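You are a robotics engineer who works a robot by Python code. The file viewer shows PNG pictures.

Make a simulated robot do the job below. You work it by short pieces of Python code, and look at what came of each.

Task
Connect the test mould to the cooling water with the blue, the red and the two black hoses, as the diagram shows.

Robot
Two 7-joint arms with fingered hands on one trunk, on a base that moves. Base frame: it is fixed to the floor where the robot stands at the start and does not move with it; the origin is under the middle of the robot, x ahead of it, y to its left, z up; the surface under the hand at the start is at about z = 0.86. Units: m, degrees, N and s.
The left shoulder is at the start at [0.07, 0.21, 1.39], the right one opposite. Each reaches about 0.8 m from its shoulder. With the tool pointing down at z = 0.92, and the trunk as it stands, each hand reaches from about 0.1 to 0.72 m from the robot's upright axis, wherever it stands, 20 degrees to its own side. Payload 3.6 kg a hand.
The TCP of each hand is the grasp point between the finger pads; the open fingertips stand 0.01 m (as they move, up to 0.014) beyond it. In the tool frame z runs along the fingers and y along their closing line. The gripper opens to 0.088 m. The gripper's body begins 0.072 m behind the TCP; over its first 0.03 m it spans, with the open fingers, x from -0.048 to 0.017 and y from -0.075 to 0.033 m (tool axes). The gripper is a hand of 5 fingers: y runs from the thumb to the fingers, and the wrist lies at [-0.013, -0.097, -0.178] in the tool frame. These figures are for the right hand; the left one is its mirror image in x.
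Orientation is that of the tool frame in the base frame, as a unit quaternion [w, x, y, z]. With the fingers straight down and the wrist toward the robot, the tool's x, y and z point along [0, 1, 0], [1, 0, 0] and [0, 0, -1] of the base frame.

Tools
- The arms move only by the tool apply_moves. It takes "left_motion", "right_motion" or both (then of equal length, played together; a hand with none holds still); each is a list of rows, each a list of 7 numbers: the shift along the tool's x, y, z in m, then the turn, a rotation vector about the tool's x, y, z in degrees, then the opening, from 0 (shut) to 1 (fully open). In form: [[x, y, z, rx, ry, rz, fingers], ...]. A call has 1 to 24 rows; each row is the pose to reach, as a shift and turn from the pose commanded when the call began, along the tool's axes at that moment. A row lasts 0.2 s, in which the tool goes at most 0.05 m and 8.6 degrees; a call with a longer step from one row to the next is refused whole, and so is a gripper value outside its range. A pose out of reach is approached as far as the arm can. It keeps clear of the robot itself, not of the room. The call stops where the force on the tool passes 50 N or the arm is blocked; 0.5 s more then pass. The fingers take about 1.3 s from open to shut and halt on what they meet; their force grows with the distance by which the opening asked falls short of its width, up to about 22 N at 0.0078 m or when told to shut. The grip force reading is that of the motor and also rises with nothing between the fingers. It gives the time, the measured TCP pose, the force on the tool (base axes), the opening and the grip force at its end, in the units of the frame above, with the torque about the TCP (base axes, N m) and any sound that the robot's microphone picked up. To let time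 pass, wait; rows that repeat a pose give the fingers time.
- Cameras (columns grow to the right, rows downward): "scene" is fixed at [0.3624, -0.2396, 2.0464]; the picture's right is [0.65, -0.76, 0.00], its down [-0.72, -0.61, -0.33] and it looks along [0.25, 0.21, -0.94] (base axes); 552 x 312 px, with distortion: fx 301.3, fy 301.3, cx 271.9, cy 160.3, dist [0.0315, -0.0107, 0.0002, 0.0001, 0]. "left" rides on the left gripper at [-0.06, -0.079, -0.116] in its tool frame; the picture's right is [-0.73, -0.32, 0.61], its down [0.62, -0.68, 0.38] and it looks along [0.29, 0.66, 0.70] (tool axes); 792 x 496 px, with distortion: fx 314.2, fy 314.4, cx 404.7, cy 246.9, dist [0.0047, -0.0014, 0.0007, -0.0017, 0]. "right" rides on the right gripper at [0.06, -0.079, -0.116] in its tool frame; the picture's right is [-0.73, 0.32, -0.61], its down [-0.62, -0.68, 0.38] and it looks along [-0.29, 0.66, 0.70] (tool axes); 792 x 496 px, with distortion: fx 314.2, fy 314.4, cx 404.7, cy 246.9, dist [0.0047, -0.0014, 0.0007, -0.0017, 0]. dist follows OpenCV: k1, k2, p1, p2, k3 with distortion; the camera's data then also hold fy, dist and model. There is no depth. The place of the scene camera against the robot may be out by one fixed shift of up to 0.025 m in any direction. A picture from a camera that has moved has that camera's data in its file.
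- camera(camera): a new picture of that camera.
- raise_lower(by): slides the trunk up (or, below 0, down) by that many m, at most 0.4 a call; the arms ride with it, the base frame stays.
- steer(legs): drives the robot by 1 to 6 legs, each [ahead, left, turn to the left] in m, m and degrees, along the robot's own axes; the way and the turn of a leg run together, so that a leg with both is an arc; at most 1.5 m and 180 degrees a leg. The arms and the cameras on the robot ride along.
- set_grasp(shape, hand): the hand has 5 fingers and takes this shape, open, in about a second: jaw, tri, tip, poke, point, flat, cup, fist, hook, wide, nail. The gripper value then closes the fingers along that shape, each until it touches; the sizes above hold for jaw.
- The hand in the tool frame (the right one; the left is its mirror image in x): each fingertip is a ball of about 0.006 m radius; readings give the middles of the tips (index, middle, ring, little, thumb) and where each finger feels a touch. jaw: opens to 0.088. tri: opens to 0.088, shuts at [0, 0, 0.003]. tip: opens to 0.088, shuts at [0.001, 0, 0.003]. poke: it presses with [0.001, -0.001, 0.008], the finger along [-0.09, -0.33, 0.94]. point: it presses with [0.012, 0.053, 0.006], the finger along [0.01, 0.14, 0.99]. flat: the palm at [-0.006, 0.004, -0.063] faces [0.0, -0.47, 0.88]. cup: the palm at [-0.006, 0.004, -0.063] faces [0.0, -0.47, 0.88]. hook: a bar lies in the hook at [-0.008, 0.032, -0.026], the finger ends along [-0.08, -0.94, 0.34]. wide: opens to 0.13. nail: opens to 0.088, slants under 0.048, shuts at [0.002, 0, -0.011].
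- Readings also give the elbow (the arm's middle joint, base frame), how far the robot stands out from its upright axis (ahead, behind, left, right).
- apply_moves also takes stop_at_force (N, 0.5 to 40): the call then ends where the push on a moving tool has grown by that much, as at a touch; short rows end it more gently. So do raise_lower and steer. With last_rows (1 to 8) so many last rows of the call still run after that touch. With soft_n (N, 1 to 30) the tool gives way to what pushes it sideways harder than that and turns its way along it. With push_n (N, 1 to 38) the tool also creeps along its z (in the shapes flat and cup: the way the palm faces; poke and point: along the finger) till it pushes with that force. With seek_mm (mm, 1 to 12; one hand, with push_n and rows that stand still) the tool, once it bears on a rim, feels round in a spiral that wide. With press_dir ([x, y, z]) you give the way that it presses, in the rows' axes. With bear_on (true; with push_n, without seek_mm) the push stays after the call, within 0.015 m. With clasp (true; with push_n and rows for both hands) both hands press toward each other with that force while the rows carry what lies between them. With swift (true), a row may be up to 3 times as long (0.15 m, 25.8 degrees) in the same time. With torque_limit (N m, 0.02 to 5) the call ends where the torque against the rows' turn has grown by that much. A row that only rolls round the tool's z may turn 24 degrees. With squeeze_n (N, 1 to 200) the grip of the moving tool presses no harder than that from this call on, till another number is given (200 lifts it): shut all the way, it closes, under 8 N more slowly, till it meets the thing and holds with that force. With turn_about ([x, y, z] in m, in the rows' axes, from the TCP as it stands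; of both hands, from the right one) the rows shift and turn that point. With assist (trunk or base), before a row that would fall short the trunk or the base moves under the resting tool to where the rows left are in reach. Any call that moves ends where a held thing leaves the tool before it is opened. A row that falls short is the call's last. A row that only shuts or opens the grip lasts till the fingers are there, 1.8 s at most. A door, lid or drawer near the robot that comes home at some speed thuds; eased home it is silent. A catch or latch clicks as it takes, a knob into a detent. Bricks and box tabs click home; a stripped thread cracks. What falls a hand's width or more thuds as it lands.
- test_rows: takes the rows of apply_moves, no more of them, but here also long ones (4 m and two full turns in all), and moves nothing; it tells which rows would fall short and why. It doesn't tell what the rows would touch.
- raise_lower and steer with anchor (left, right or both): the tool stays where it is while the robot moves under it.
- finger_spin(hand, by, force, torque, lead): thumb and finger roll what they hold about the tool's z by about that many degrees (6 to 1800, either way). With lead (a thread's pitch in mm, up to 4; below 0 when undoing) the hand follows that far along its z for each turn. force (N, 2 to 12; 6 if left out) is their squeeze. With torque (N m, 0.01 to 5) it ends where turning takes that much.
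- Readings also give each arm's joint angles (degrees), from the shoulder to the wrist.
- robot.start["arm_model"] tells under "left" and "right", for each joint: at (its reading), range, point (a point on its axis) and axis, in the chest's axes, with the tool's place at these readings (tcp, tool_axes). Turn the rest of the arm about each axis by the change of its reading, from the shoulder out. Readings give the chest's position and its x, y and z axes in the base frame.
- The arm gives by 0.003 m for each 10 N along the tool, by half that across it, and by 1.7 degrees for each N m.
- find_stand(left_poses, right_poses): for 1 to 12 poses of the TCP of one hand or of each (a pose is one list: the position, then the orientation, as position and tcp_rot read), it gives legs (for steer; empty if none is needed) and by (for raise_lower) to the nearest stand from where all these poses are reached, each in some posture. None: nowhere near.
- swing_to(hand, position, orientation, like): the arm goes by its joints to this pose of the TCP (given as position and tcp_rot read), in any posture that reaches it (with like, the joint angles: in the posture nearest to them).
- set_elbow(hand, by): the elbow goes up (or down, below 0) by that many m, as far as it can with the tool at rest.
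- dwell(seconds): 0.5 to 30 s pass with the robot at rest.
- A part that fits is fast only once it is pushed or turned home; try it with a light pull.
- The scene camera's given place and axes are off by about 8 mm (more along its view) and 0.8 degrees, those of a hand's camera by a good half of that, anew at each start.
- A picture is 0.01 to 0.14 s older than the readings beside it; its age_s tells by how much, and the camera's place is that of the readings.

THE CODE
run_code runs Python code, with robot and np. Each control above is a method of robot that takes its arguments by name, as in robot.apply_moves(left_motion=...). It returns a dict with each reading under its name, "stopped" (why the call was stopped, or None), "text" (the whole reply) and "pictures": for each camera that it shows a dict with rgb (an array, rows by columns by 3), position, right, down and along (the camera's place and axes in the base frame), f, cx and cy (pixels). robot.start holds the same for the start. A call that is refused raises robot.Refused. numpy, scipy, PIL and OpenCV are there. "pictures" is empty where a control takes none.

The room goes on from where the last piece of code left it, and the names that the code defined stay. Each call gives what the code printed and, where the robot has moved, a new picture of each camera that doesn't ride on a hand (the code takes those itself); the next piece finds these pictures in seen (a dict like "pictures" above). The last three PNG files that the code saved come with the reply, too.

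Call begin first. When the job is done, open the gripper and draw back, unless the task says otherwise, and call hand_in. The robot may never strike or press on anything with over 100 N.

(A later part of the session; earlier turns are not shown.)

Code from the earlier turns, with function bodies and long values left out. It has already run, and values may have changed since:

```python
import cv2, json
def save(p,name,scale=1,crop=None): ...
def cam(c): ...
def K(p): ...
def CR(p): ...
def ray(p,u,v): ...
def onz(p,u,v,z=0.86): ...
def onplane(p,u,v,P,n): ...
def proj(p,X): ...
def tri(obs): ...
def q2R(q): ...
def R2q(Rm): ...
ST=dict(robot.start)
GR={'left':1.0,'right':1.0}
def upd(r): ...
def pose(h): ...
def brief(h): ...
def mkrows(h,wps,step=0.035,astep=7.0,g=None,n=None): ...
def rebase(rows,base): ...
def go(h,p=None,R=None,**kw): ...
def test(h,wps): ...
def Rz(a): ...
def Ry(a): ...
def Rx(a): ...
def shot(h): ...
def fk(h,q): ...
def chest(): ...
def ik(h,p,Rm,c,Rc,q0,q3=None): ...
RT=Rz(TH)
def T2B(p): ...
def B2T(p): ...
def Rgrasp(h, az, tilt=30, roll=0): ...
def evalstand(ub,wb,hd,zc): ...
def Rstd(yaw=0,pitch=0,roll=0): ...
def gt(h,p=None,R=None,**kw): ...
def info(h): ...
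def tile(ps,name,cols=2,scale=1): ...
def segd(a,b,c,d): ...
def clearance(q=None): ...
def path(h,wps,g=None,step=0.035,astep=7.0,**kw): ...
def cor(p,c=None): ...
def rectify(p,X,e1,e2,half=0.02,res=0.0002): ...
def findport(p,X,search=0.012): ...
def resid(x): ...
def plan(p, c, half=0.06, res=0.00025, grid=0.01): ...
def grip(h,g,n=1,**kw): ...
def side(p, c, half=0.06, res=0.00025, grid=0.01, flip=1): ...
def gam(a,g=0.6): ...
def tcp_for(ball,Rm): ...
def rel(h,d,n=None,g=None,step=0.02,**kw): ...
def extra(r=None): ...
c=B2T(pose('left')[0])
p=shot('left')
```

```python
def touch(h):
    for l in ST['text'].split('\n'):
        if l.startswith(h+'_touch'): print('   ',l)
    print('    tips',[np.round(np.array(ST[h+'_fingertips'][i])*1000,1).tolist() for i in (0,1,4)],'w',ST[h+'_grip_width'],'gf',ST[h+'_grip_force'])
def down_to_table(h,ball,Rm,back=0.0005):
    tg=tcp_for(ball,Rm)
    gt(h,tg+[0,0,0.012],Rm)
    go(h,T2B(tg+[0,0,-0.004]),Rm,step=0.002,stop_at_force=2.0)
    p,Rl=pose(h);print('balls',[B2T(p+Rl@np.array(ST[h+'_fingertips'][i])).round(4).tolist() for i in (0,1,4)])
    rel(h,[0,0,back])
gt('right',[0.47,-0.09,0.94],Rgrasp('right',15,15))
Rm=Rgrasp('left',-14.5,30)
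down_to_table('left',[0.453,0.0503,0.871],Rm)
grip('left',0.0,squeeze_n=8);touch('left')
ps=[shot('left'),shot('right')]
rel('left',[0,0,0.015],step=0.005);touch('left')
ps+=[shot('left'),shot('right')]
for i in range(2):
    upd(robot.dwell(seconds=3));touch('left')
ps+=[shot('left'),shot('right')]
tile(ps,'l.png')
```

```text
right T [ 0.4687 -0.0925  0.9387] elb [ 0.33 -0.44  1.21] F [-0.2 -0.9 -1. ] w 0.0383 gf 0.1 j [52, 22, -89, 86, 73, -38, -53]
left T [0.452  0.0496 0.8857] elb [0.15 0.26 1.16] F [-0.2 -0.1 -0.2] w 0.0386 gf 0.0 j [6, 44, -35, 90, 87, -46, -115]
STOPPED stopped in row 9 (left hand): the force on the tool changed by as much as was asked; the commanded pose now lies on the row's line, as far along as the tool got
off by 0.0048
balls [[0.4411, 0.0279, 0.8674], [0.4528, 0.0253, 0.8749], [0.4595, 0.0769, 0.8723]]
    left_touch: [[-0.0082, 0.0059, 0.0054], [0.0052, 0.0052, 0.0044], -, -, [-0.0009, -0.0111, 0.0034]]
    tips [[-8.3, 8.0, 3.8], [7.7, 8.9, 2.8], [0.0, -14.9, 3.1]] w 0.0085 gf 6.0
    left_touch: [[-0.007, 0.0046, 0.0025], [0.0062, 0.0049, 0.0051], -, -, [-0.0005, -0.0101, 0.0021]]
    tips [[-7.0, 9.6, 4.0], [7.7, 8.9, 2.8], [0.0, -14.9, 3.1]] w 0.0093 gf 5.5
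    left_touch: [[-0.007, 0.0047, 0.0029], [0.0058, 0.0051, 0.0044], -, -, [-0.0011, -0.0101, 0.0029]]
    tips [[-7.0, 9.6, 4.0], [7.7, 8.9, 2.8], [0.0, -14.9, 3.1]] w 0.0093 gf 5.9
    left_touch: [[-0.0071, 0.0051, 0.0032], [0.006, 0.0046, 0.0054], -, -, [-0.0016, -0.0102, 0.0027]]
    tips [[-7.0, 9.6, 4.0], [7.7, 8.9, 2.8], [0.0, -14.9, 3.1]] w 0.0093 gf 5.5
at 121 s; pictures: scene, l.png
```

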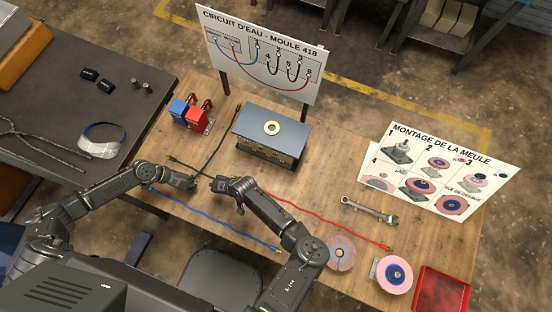

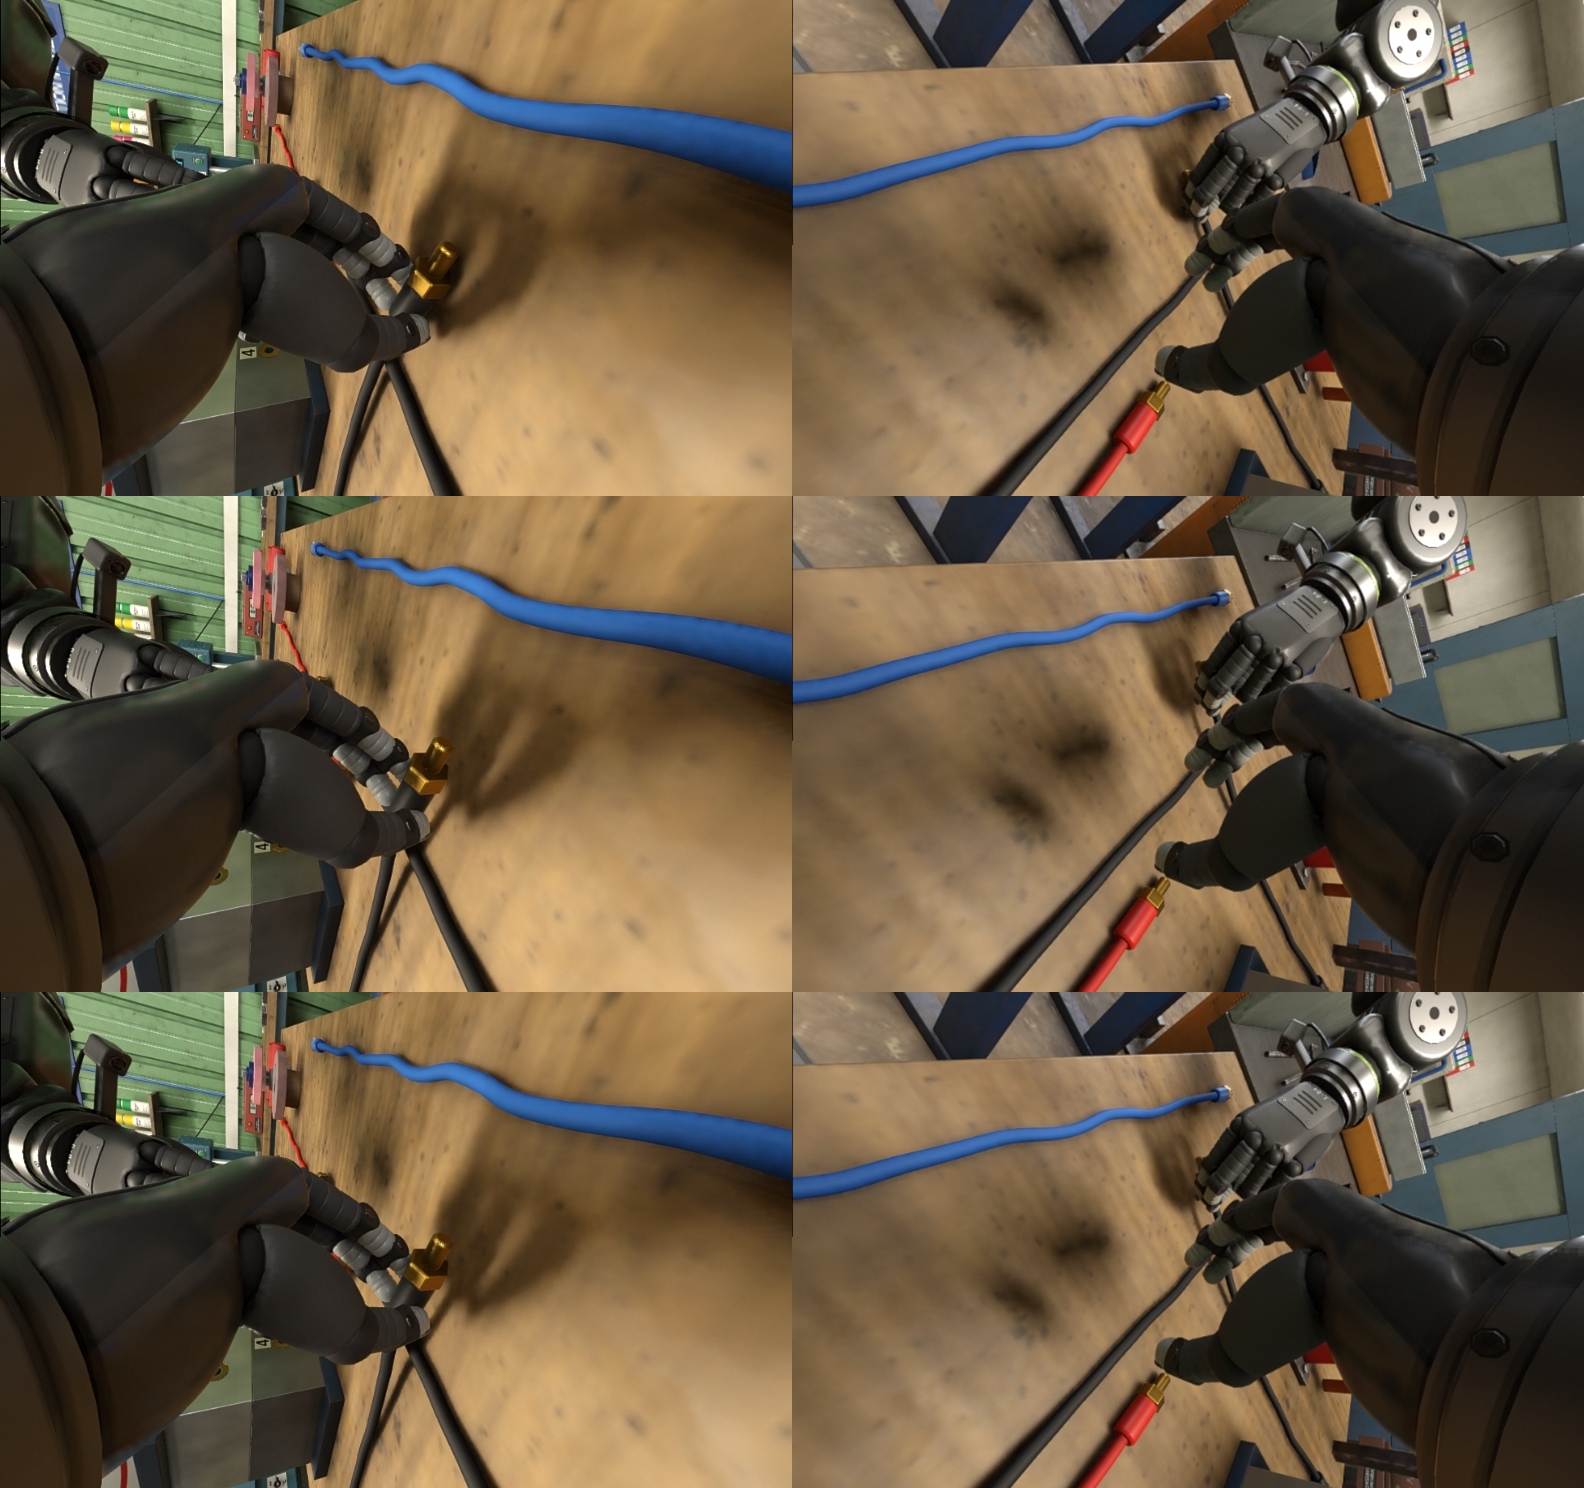

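```python
gt('right',[0.50,-0.42,1.05],Rgrasp('right',-20,25))
r=gt('left',[0.42,0.04,0.95],Rgrasp('left',0,20),step=0.02);touch('left')
if not r['stopped']: r=gt('left',[0.36,-0.04,1.0],Rgrasp('left',30,10),step=0.02);touch('left')
ps=[shot('left'),shot('right')];tile(ps,'l.png')
```

```text
right T [ 0.5009 -0.4208  1.049 ] elb [ 0.18 -0.64  1.33] F [ 0.2 -0.1 -0.6] w 0.0383 gf 0.1 j [49, 76, -76, 114, 69, -27, -37]
left T [0.4199 0.0409 0.9506] elb [0.13 0.29 1.19] F [-0.5  0.  -0.2] w 0.01 gf 5.2 j [2, 52, -33, 111, 68, -47, -72]
    left_touch: [[-0.007, 0.0056, 0.003], [0.0053, 0.005, 0.0052], -, -, [-0.0011, -0.0095, 0.0027]]
    tips [[-8.1, 8.8, 4.1], [8.0, 8.1, 3.1], [-0.1, -14.0, 1.5]] w 0.01 gf 5.2
left T [ 0.36   -0.0407  1.0013] elb [0.08 0.23 1.13] F [ 0.5 -0.4 -0.1] w 0.0088 gf 5.3 j [-9, 36, -30, 134, 27, -66, -18]
    left_touch: [[-0.0069, 0.0057, 0.0036], [0.0056, 0.0039, 0.005], -, -, [-0.0011, -0.0098, 0.0031]]
    tips [[-6.8, 9.2, 4.4], [7.3, 8.2, 2.6], [-0.6, -13.7, 3.3]] w 0.0088 gf 5.3
at 131 s; pictures: scene, l.png
```

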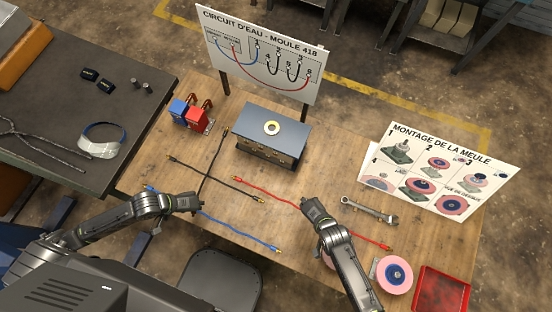

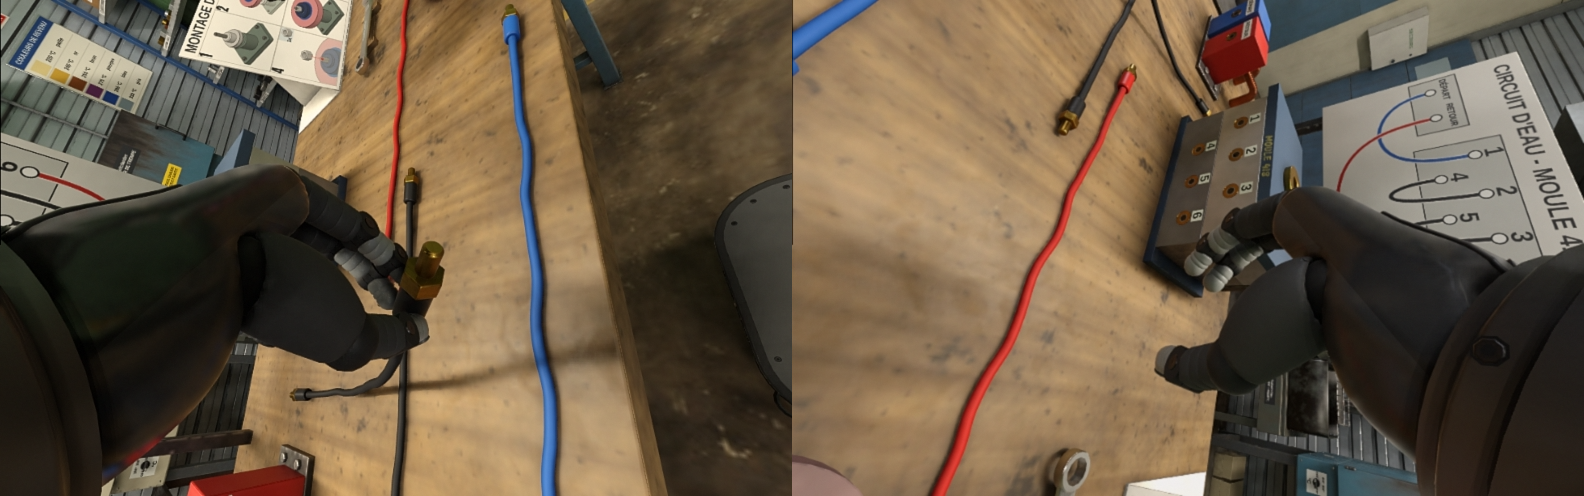

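```python
gt('right',[0.55,-0.50,1.08],Rgrasp('right',-20,25))
print(test('left',[(T2B([0.37,-0.20,1.03]),Rgrasp('left',45,10)),(T2B([0.40,-0.30,0.93]),Rgrasp('left',60,15)),(T2B([0.41,-0.30,0.875]),Rgrasp('left',65,20))]))
r=gt('left',[0.37,-0.20,1.03],Rgrasp('left',45,10),step=0.02);touch('left')
ps=[shot('left'),shot('right')];tile(ps,'l.png')
```

```text
right T [ 0.5481 -0.4982  1.0785] elb [ 0.19 -0.65  1.33] F [ 0.2  0.3 -0.3] w 0.0383 gf 0.0 j [52, 76, -72, 99, 101, -33, -70]
every row is in reach
left fingertips at the last pose, as now bent (base frame): [[0.487, -0.175, 0.867], [0.488, -0.162, 0.872], [0.475, -0.167, 0.932], [0.475, -0.159, 0.939], [0.465, -0.166, 0.872]]
left T [ 0.3703 -0.1995  1.0295] elb [0.34 0.14 1.22] F [ 0.3 -0.1  0.6] w 0.0093 gf 5.6 j [57, 20, -100, 124, 16, -81, 61]
    left_touch: [[-0.0072, 0.0065, 0.0032], [0.0053, 0.0042, 0.0055], -, -, [-0.0009, -0.0091, 0.0024]]
    tips [[-6.8, 9.2, 4.4], [8.1, 7.4, 3.4], [0.0, -13.8, 1.2]] w 0.0093 gf 5.6
at 135 s; pictures: scene, l.png
```

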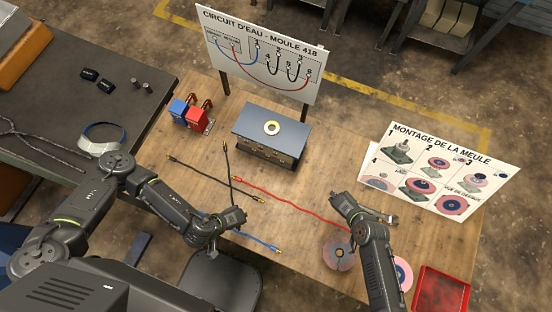

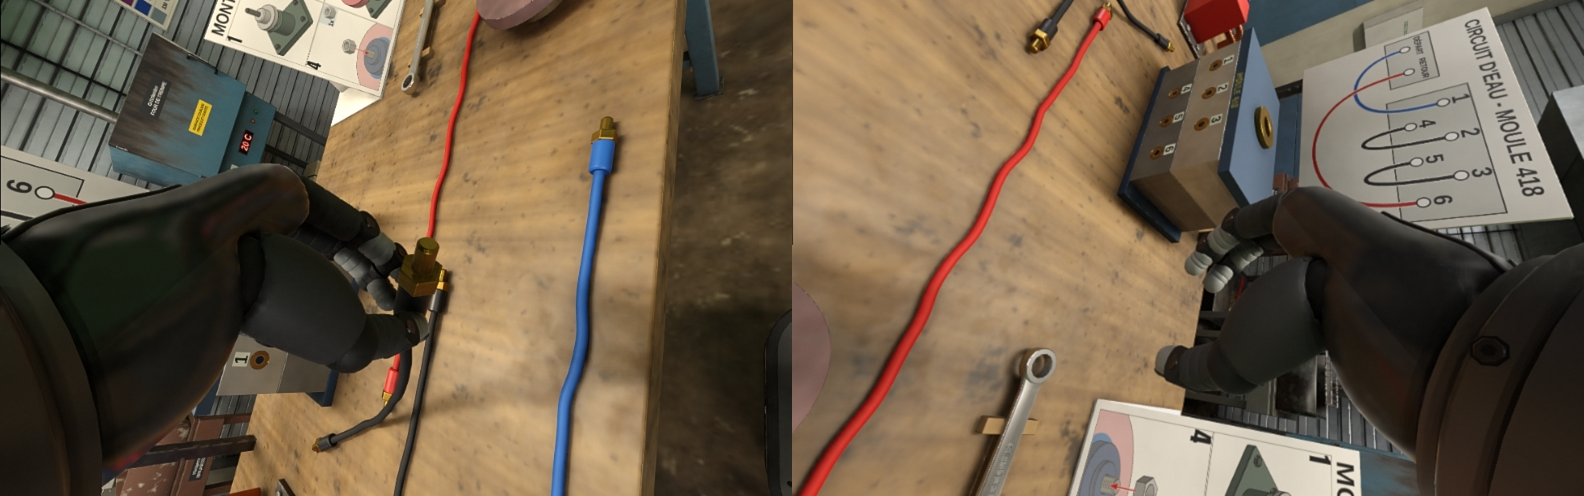

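```python
r=gt('left',[0.405,-0.245,0.93],Rgrasp('left',60,20),step=0.02);touch('left')
r=gt('left',[0.405,-0.25,0.885],Rgrasp('left',65,28),step=0.01)
r=gt('left',[0.405,-0.25,0.873],Rgrasp('left',65,28),step=0.003,stop_at_force=2.5)
grip('left',0.4)
rel('left',[0,0,0.06])
gt('left',[0.52,0.0,0.99],Rgrasp('left',50,20))
ps=[shot('left'),shot('right')];tile(ps,'l.png')
```

```text
left T [ 0.4054 -0.2461  0.9282] elb [0.36 0.01 1.24] F [-0.8 -0.8  0. ] w 0.0106 gf 5.5 j [63, -5, -122, 91, 20, -81, 87]
    left_touch: [[-0.0077, 0.0057, 0.0034], [0.0055, 0.0037, 0.0057], -, -, [-0.0006, -0.0092, 0.0033]]
    tips [[-8.3, 8.1, 2.5], [8.0, 6.7, 3.0], [0.0, -13.8, 1.2]] w 0.0106 gf 5.5
left T [ 0.4045 -0.2475  0.886 ] elb [ 0.34 -0.05  1.23] F [ 0.1  0.1 -0.7] w 0.0097 gf 5.3 j [61, -18, -134, 75, 27, -81, 93]
STOPPED stopped in row 5 (left hand): the force on the tool changed by as much as was asked; the commanded pose now lies on the row's line, as far along as the tool got
left T [ 0.4064 -0.2517  0.8755] elb [ 0.33 -0.04  1.21] F [-0.7  0.6  1.1] w 0.009 gf 6.9 j [56, -16, -129, 71, 22, -81, 88]
left T [0.5209 0.0016 0.993 ] elb [0.34 0.25 1.33] F [ 1.  -1.3  0.4] w 0.035 gf 0.0 j [81, 42, -124, 110, 14, -48, 65]
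at 147 s; pictures: scene, l.png
```

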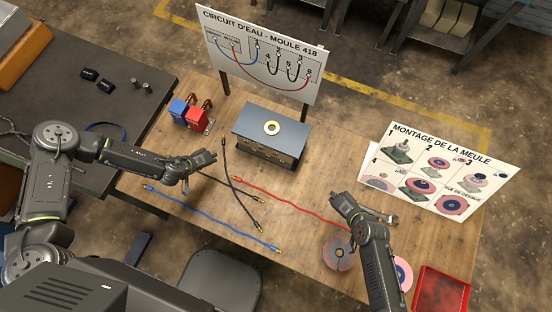

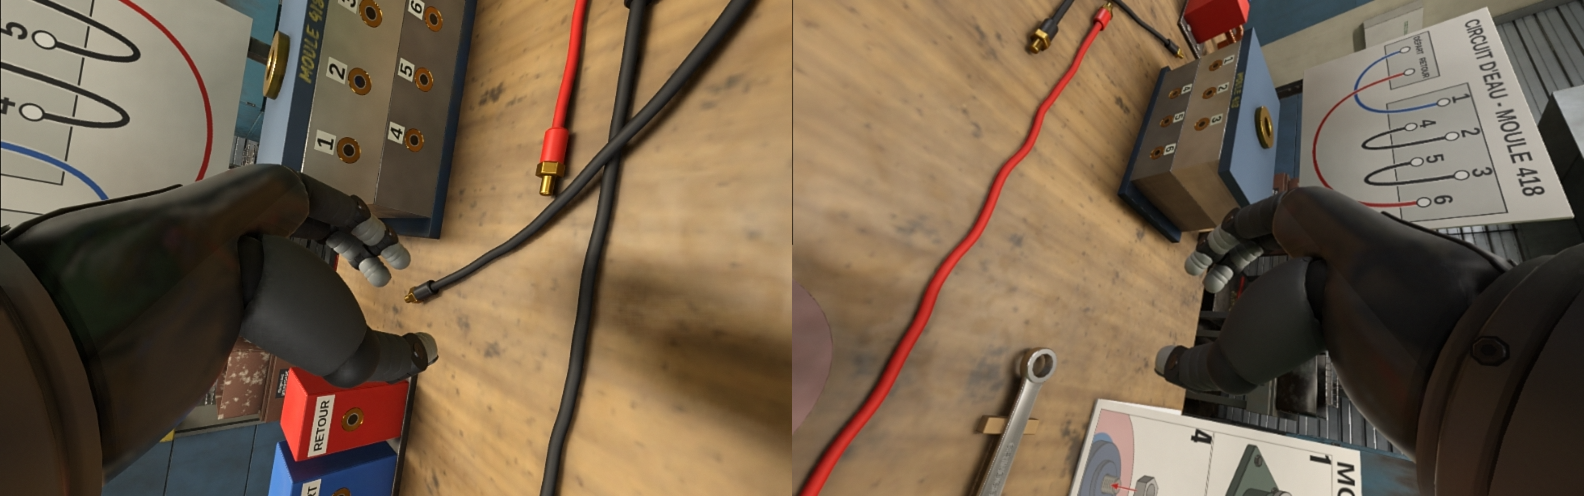

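```python
upd(robot.set_elbow(hand='left',by=-0.15));info('left');print(clearance())
gt('left',[0.56,0.03,0.95],Rgrasp('left',35,30))
p=shot('left');save(p,'l.png',1.5)
X=B2T(onz(cor(ps[0]),420,293,0.869));print(X)
tile([plan(p,X),plan(ps[0],X)],'s.png')
```

```text
left T [0.5211 0.0015 0.9931] elb [0.23 0.25 1.18] F [ 0.5 -0.7  0.2] w 0.035 gf 0.1 j [30, 42, -58, 110, 17, -60, 17]
0.11325502365615123
left T [0.5595 0.0271 0.9481] elb [0.24 0.26 1.19] F [-1.3 -0.1 -0.4] w 0.035 gf 0.1 j [32, 44, -64, 97, 17, -38, 1]
[0.6702 0.0188 0.869 ]
at 151 s; pictures: scene, l.png, s.png
```

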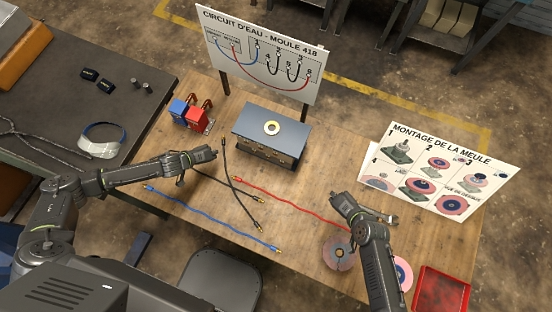

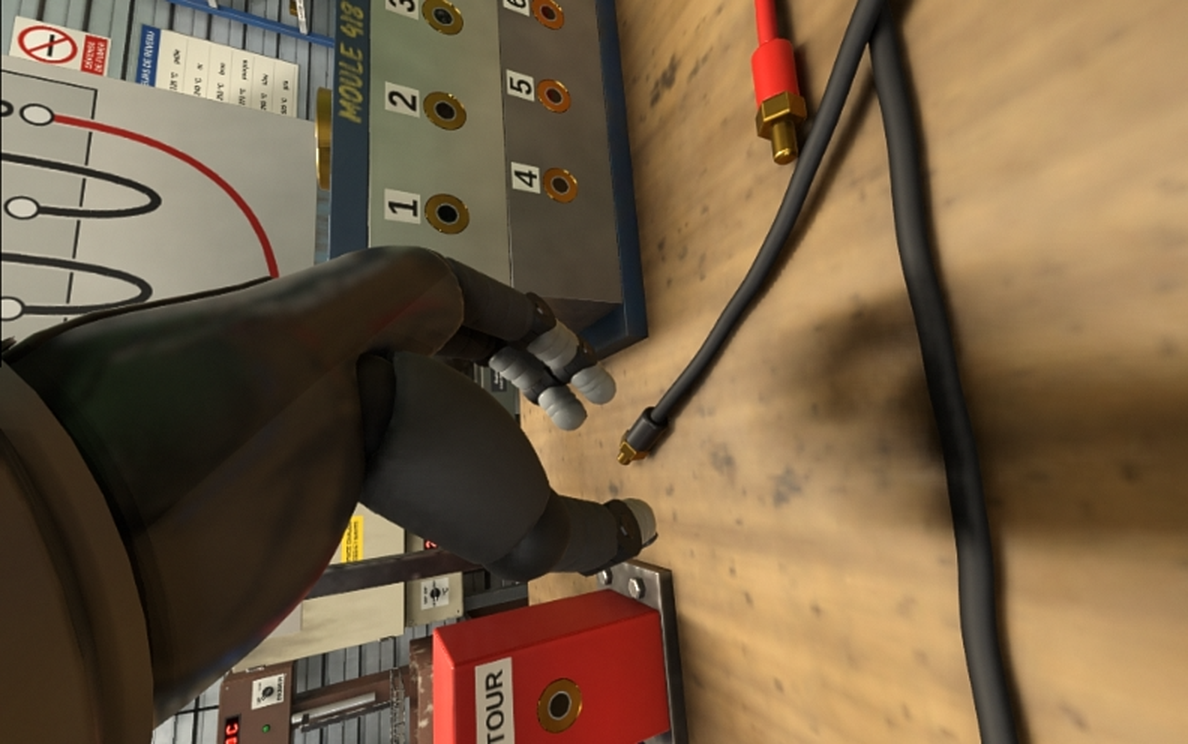

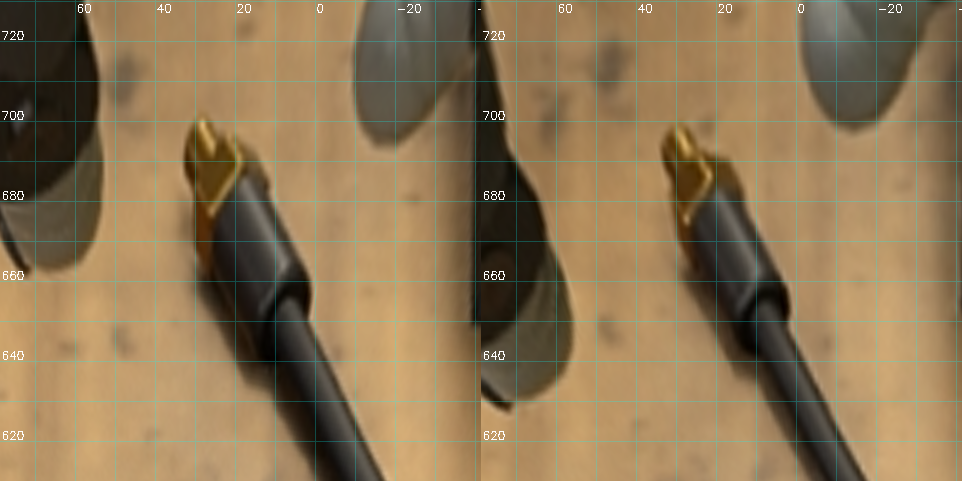

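```python
def dirv(az,el=0): return np.array([np.cos(np.radians(az))*np.cos(np.radians(el)),np.sin(np.radians(az))*np.cos(np.radians(el)),np.sin(np.radians(el))])
def drawplug(p,tip,d,scale=6,half=60,cen=None,extra_pts=(),g=0.7):
    q=cor(p);tip=np.array(tip,float);d=np.array(d,float)/np.linalg.norm(d)
    c=proj(q,T2B(tip-d*0.025) if cen is None else T2B(cen))[0].round().astype(int)
    M=np.array([[scale,0,(half-c[0])*scale],[0,scale,(half-c[1])*scale]],float)
    im=gam(cv2.warpAffine(q['rgb'],M,(2*half*scale,2*half*scale),flags=cv2.INTER_CUBIC),g)
    a=np.cross(d,[0,0,1.]);a/=np.linalg.norm(a);b=np.cross(d,a);th=np.linspace(0,2*np.pi,24,endpoint=False)
    def px(X): return (proj(q,np.atleast_2d(X)@RT.T)-c+half)*scale
    for s_,r_ in [(0,0.004),(0.015,0.004),(0.024,0.0075),(0.05,0.0075)]:
        for x in px(tip-d*s_+r_*(np.outer(np.cos(th),a)+np.outer(np.sin(th),b))): cv2.circle(im,tuple(int(v) for v in x.round()),1,(0,255,0),-1)
    for s_ in np.arange(0,0.0501,0.0025): cv2.circle(im,tuple(int(v) for v in px(tip-d*s_)[0].round()),1,(0,255,255),-1)
    for X in extra_pts: cv2.drawMarker(im,tuple(int(v) for v in px(X)[0].round()),(255,0,255),cv2.MARKER_CROSS,12,1)
    for i in range(-half,half):
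        if (c[0]+i)%10==0: x=(i+half)*scale;cv2.line(im,(x,0),(x,6),(255,255,255),1);cv2.putText(im,str(c[0]+i),(x-10,18),0,0.35,(255,255,255),1)
        if (c[1]+i)%10==0: y=(i+half)*scale;cv2.line(im,(0,y),(6,y),(255,255,255),1);cv2.putText(im,str(c[1]+i),(8,y+4),0,0.35,(255,255,255),1)
    return im
HOLD={}
def hover(h,tip,az,tilt=35,s_=0.038,dz=0.04):
    Rm=Rgrasp(h,az,tilt);ball=np.array([tip[0],tip[1],0.8673+0.007*np.sin(np.radians(tilt))])-dirv(az)*s_
    if GR[h]!=0.4: grip(h,0.4)
    gt(h,tcp_for(ball,Rm)+[0,0,dz],Rm);return ball,Rm
tip=np.array([0.695,0.030,0.869]);az=25
ball,Rm=hover('left',tip,az)
p2=shot('left')
tile([drawplug(p,tip,dirv(az)),drawplug(p2,tip,dirv(az))],'s.png')
```

```text
left T [0.6589 0.0156 0.9139] elb [0.31 0.19 1.21] F [-0.2 -0.9  0.7] w 0.035 gf 0.1 j [49, 30, -81, 63, 39, -16, -21]
at 154 s; pictures: scene, s.png
```

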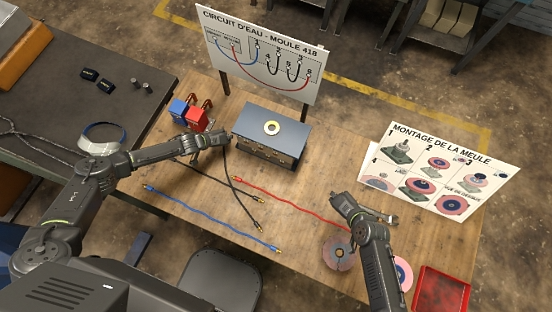

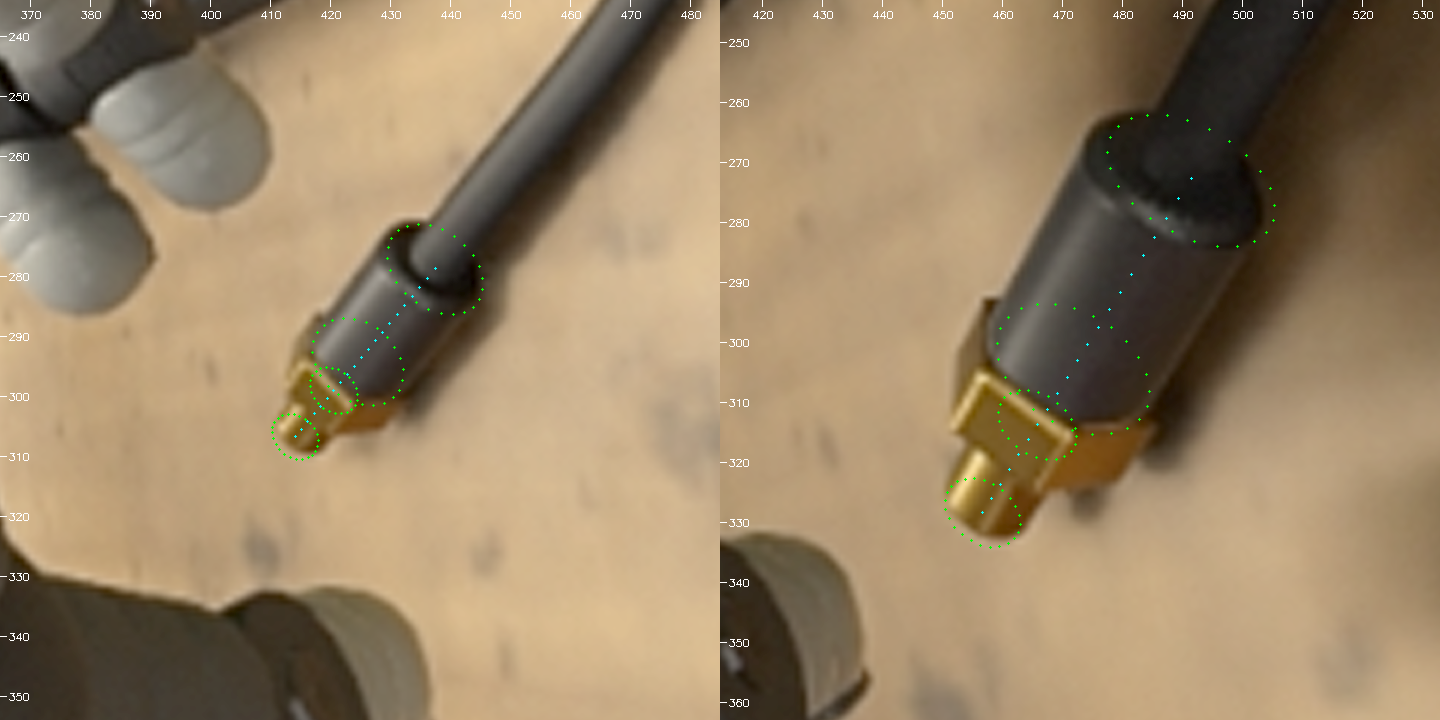

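```python
def take(h,ball,Rm,tip,az,sq=8):
    tg=tcp_for(ball,Rm)
    go(h,T2B(tg+[0,0,0.008]),Rm)
    go(h,T2B(tg+[0,0,-0.004]),Rm,step=0.002,stop_at_force=2.0)
    p,Rl=pose(h);print('balls',[B2T(p+Rl@np.array(ST[h+'_fingertips'][i])).round(4).tolist() for i in (0,1,4)])
    rel(h,[0,0,0.0005])
    grip(h,0.0,squeeze_n=sq);touch(h)
    p,Rl=pose(h);HOLD[h]=(Rl.T@(T2B(tip)-p),Rl.T@T2B(dirv(az)))
    rel(h,[0,0,0.02],step=0.005);touch(h)
def held(h,p=None):
    tp,tR=pose(h) if p is None else p['poses'][h]
    return B2T(tp+tR@HOLD[h][0]),B2T(tR@HOLD[h][1])
_shot=shot
def shot(h):
    p=_shot(h);p['poses']={k:pose(k) for k in ('left','right')};return p
take('left',ball,Rm,tip,az)
gt('left',[0.60,0.04,0.935],Rgrasp('left',5,35),step=0.02);touch('left')
gt('right',[0.60,-0.14,0.96],Rgrasp('right',-15,25))
a,b=shot('left'),shot('right')
tile([a,b],'l.png')
tile([drawplug(a,*held('left')),drawplug(b,*held('left'))],'s.png')
```

```text
STOPPED stopped in row 6 (left hand): the force on the tool changed by as much as was asked; the commanded pose now lies on the row's line, as far along as the tool got
balls [[0.665, -0.01, 0.8675], [0.675, -0.0061, 0.8756], [0.6492, 0.034, 0.8719]]
    left_touch: [[-0.0085, 0.0067, 0.0049], [0.0044, 0.0055, 0.0074], -, -, [0.0002, -0.0098, 0.0036]]
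    tips [[-8.1, 8.8, 3.4], [7.2, 7.2, 4.2], [0.9, -12.9, 3.2]] w 0.0067 gf 8.0
STOPPED stopped in row 4 (left hand): the held thing left the tool; the commanded pose is now the measured one
    tips [[-7.4, 2.1, 4.0], [6.7, 1.7, 4.2], [0.0, -5.9, 2.6]] w 0.0003 gf 5.2
left T [0.5994 0.0417 0.9348] elb [0.33 0.24 1.31] F [ 0.  -0.5  0.3] w 0.0003 gf 7.9 j [74, 40, -126, 77, 58, 8, -25]
    tips [[-6.4, 1.6, 3.0], [6.8, 1.0, 3.8], [-0.3, -2.7, 1.8]] w 0.0003 gf 7.9
right T [ 0.5981 -0.1392  0.9625] elb [ 0.34 -0.44  1.21] F [ 0.6 -0.3  1.1] w 0.0383 gf 0.0 j [51, 21, -80, 77, 42, -35, -18]
at 166 s; pictures: scene, l.png, s.png
```

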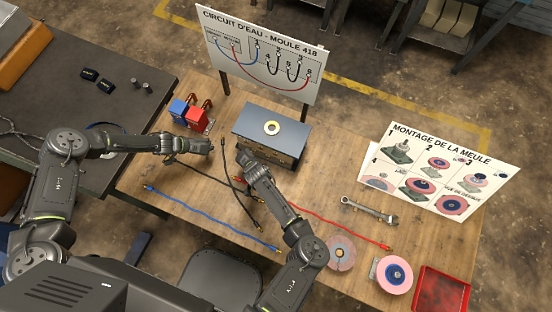

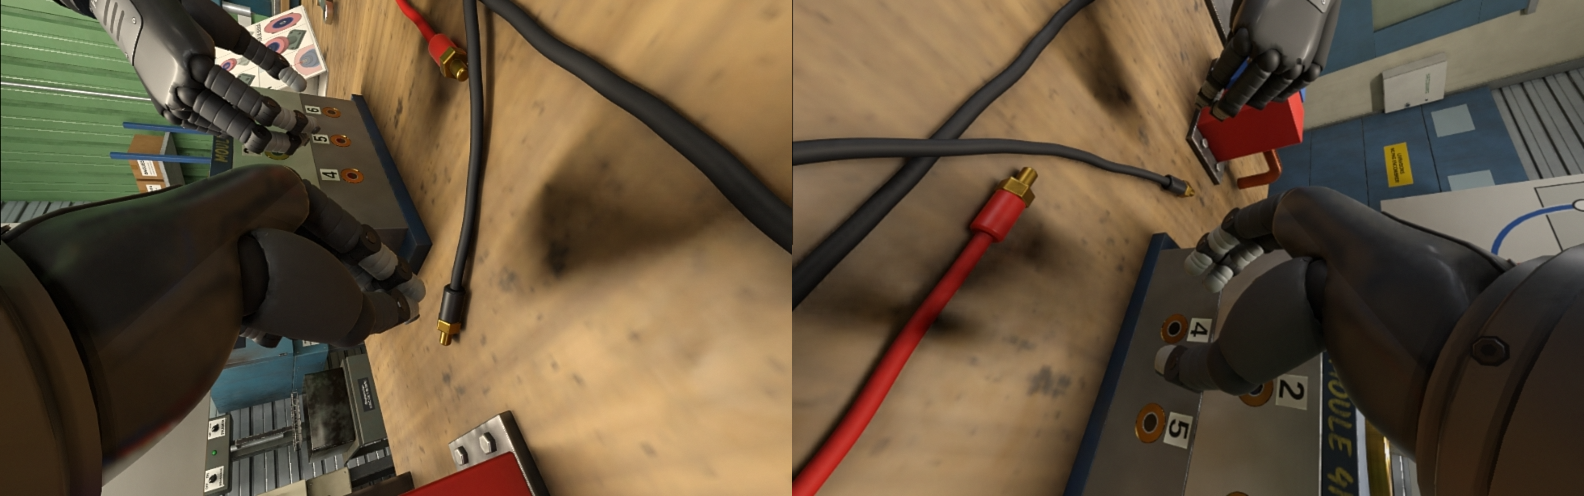

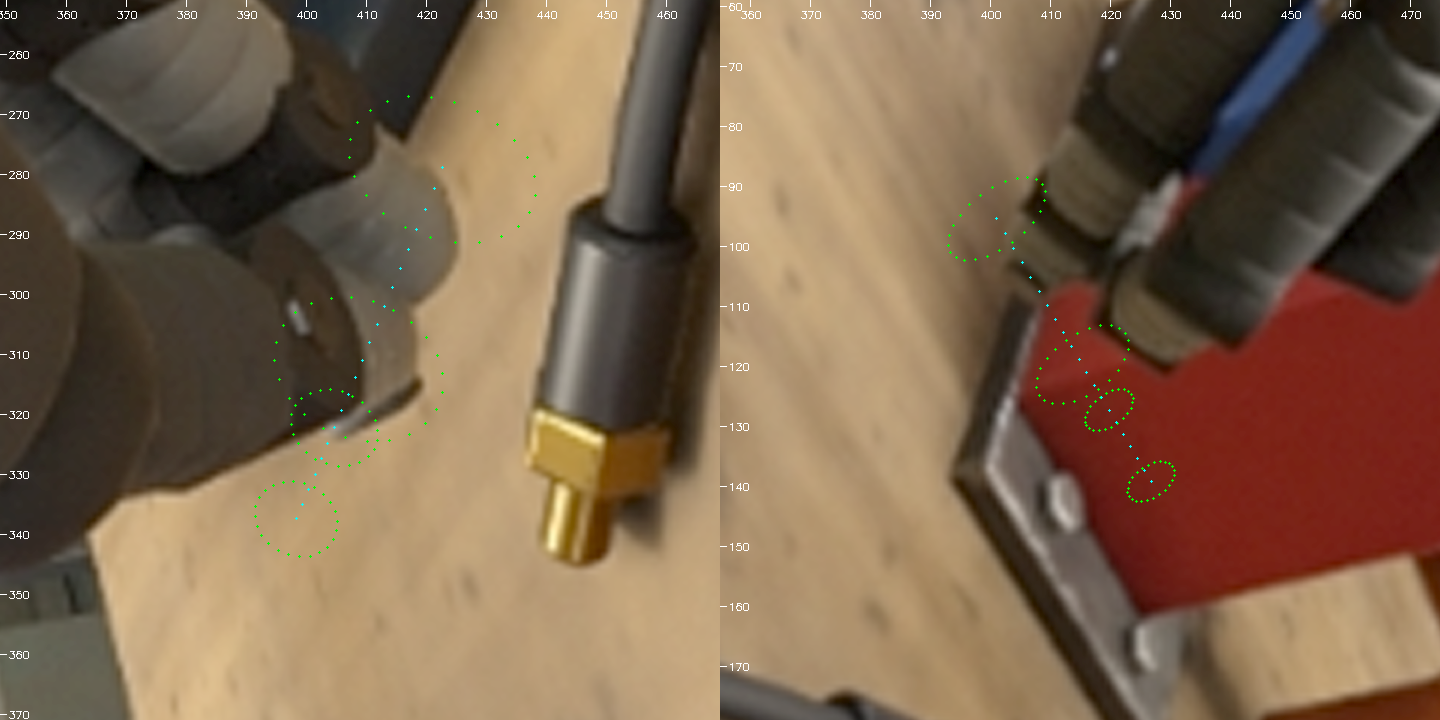

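```python
SG={'left':-1,'right':1}
gt('right',[0.56,-0.20,0.98],Rgrasp('right',-15,25))
upd(robot.set_elbow(hand='left',by=-0.12));info('left')
def fit_table(p,tip_uv,rear_uv):
    q=cor(p);a=B2T(onz(q,*tip_uv,0.869));b=B2T(onz(q,*rear_uv,0.869));d=a-b
    az=np.degrees(np.arctan2(d[1],d[0]));print('len',np.linalg.norm(d))
    return (a+b)/2+dirv(az)*0.025,az
tip,az=fit_table(a,(445,342),(455,288));print(tip,az)
def hover(h,tip,az,tilt=32,s_=0.039,dz=0.035,roll=8):
    Rm=Rgrasp(h,az,tilt,SG[h]*roll);ball=np.array([tip[0],tip[1],0.869])-dirv(az)*s_
    if GR[h]!=0.32: grip(h,0.32)
    gt(h,tcp_for(ball,Rm)+[0,0,dz],Rm);return ball,Rm
ball,Rm=hover('left',tip,az)
p2=shot('left')
tile([drawplug(a,tip,dirv(az)),drawplug(p2,tip,dirv(az))],'s.png')
```

```text
right T [ 0.5614 -0.2012  0.9807] elb [ 0.31 -0.51  1.21] F [ 0.2 -0.2 -0.9] w 0.0383 gf 0.1 j [49, 35, -78, 94, 40, -38, -16]
left T [0.5995 0.0426 0.9349] elb [0.3  0.26 1.27] F [ 0.5 -0.1  1.1] w 0.0003 gf 7.8 j [58, 45, -99, 77, -66, 9, 84]
len 0.04748523380297642
[0.6923 0.0336 0.869 ] 26.457950373847684
left T [0.6556 0.0145 0.9056] elb [0.34 0.19 1.24] F [-0.4 -0.5 -0.2] w 0.0269 gf 0.0 j [60, 30, -108, 61, -53, -7, 97]
at 174 s; pictures: scene, s.png
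```

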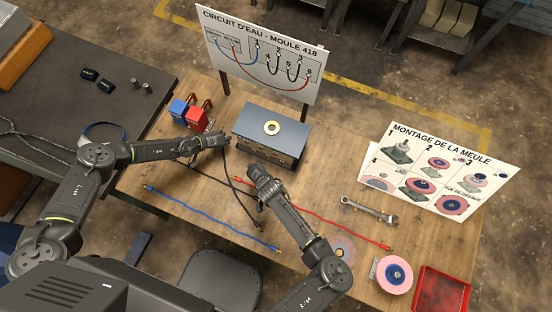

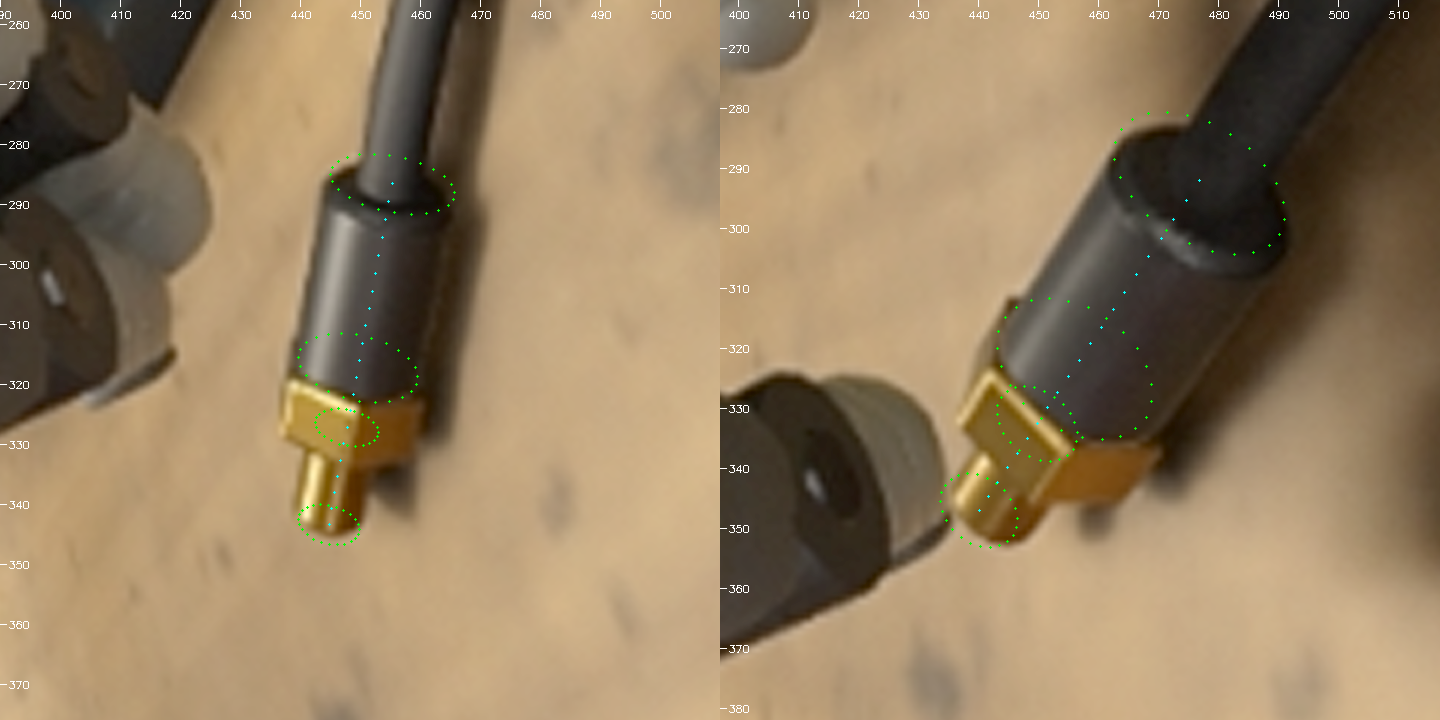

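```python
def balls(h):
    p,Rl=pose(h);print('balls',[B2T(p+Rl@np.array(ST[h+'_fingertips'][i])).round(4).tolist() for i in (0,1,4)])
def take(h,ball,Rm,tip,az,sq=8,push=3):
    tg=tcp_for(ball,Rm)
    go(h,T2B(tg+[0,0,0.006]),Rm)
    go(h,T2B(tg+[0,0,-0.005]),Rm,step=0.002,stop_at_force=2.5)
    balls(h)
    Rl=pose(h)[1]
    grip(h,0.0,n=2,squeeze_n=sq,push_n=push,press_dir=[float(x) for x in Rl.T@[0,0,-1.]]);touch(h);balls(h);info(h)
    p,Rl=pose(h);HOLD[h]=(Rl.T@(T2B(tip)-p),Rl.T@T2B(dirv(az)))
    a=shot(h)
    r=rel(h,[0,0,0.02],step=0.004);touch(h)
    return a,r
a0,r=take('left',ball,Rm,tip,az)
a=shot('left')
tile([drawplug(a0,*held('left',a0)),drawplug(a,*held('left'))],'s.png')
```

```text
STOPPED stopped in row 6 (left hand): the force on the tool changed by as much as was asked; the commanded pose now lies on the row's line, as far along as the tool got
off by 0.006
balls [[0.6623, -0.0057, 0.8687], [0.6736, 0.0011, 0.8755], [0.65, 0.0332, 0.8675]]
    left_touch: [[-0.0091, 0.007, 0.006], [0.0062, 0.0039, 0.0047], -, -, [0.0006, -0.0105, 0.004]]
    tips [[-7.5, 9.1, 4.5], [7.1, 7.8, 3.1], [-0.7, -13.9, 3.3]] w 0.0079 gf 8.0
balls [[0.6561, 0.0048, 0.8674], [0.6654, 0.0123, 0.876], [0.6502, 0.028, 0.8687]]
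left T [0.6551 0.0156 0.8738] elb [0.31 0.17 1.19] F [0.  0.1 3.5] w 0.0079 gf 8.0 j [44, 26, -79, 50, -68, 4, 88]
    left_touch: [[-0.0071, 0.0062, 0.0037], [0.0064, 0.0038, 0.0051], -, -, [-0.0004, -0.01, 0.0042]]
    tips [[-7.1, 9.9, 3.6], [6.5, 7.8, 4.0], [-0.7, -13.9, 3.3]] w 0.0079 gf 5.8
at 181 s; pictures: scene, s.png
```

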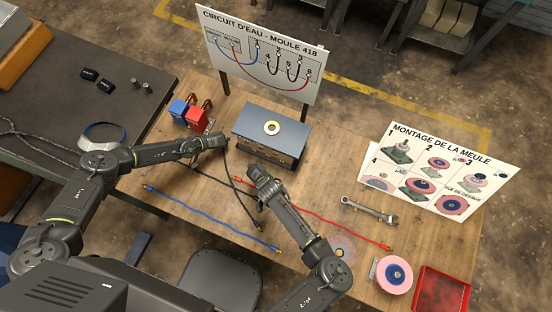

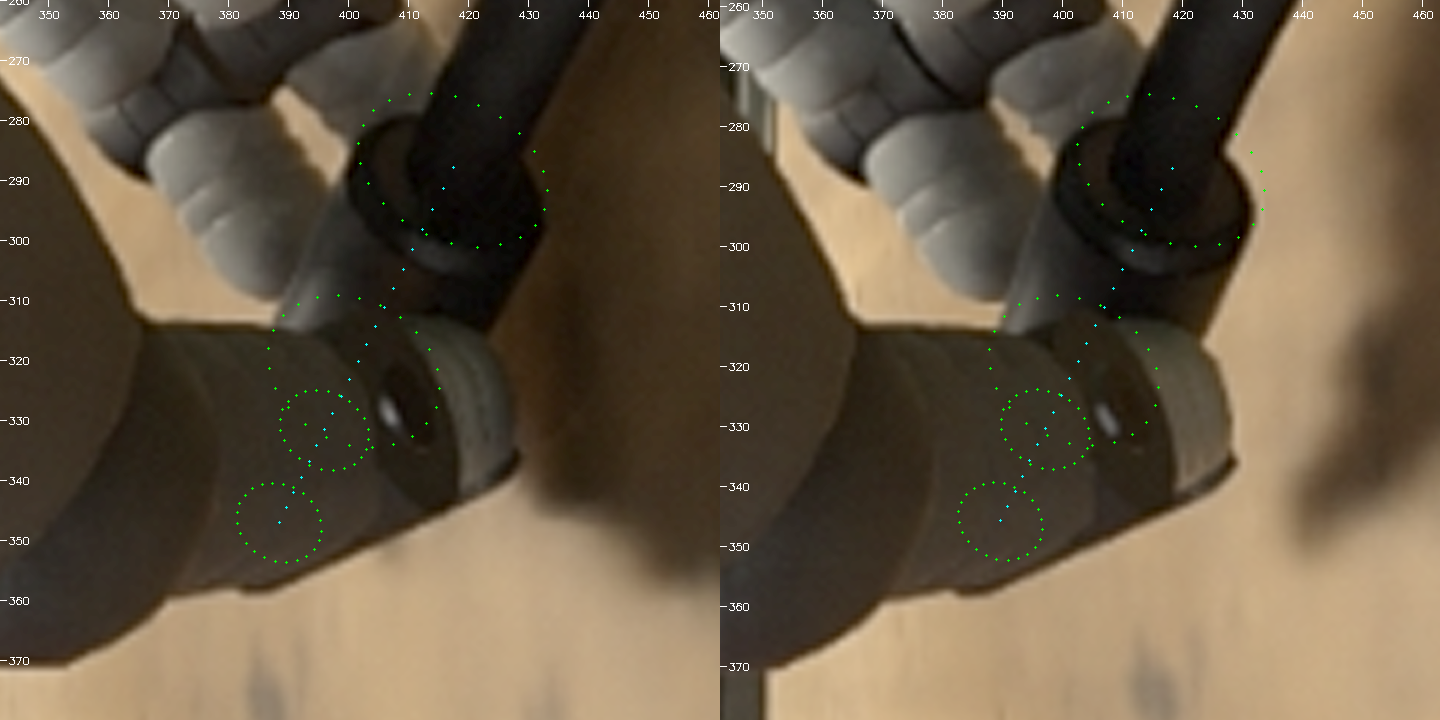

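```python
r=gt('left',[0.60,0.04,0.935],Rgrasp('left',5,32,-8),step=0.02);touch('left')
gt('right',[0.60,-0.13,0.93],Rgrasp('right',-10,25))
a,b=shot('left'),shot('right')
tile([a,b],'l.png')
tile([drawplug(a,*held('left')),drawplug(b,*held('left'))],'s.png')
```

```text
left T [0.5996 0.0379 0.9355] elb [0.26 0.26 1.22] F [ 0.1 -0.4 -0.7] w 0.0083 gf 5.4 j [42, 43, -71, 72, -63, 24, 71]
    left_touch: [[-0.0073, 0.0059, 0.003], [0.0068, 0.004, 0.0057], -, -, [-0.0014, -0.0101, 0.0044]]
    tips [[-8.0, 9.4, 3.5], [6.4, 7.7, 3.3], [-0.7, -13.9, 3.3]] w 0.0083 gf 5.4
right T [ 0.6006 -0.1302  0.9294] elb [ 0.34 -0.42  1.2 ] F [-0.3 -0.1 -0.2] w 0.0383 gf 0.0 j [52, 18, -84, 68, 52, -28, -31]
at 183 s; pictures: scene, l.png, s.png
```

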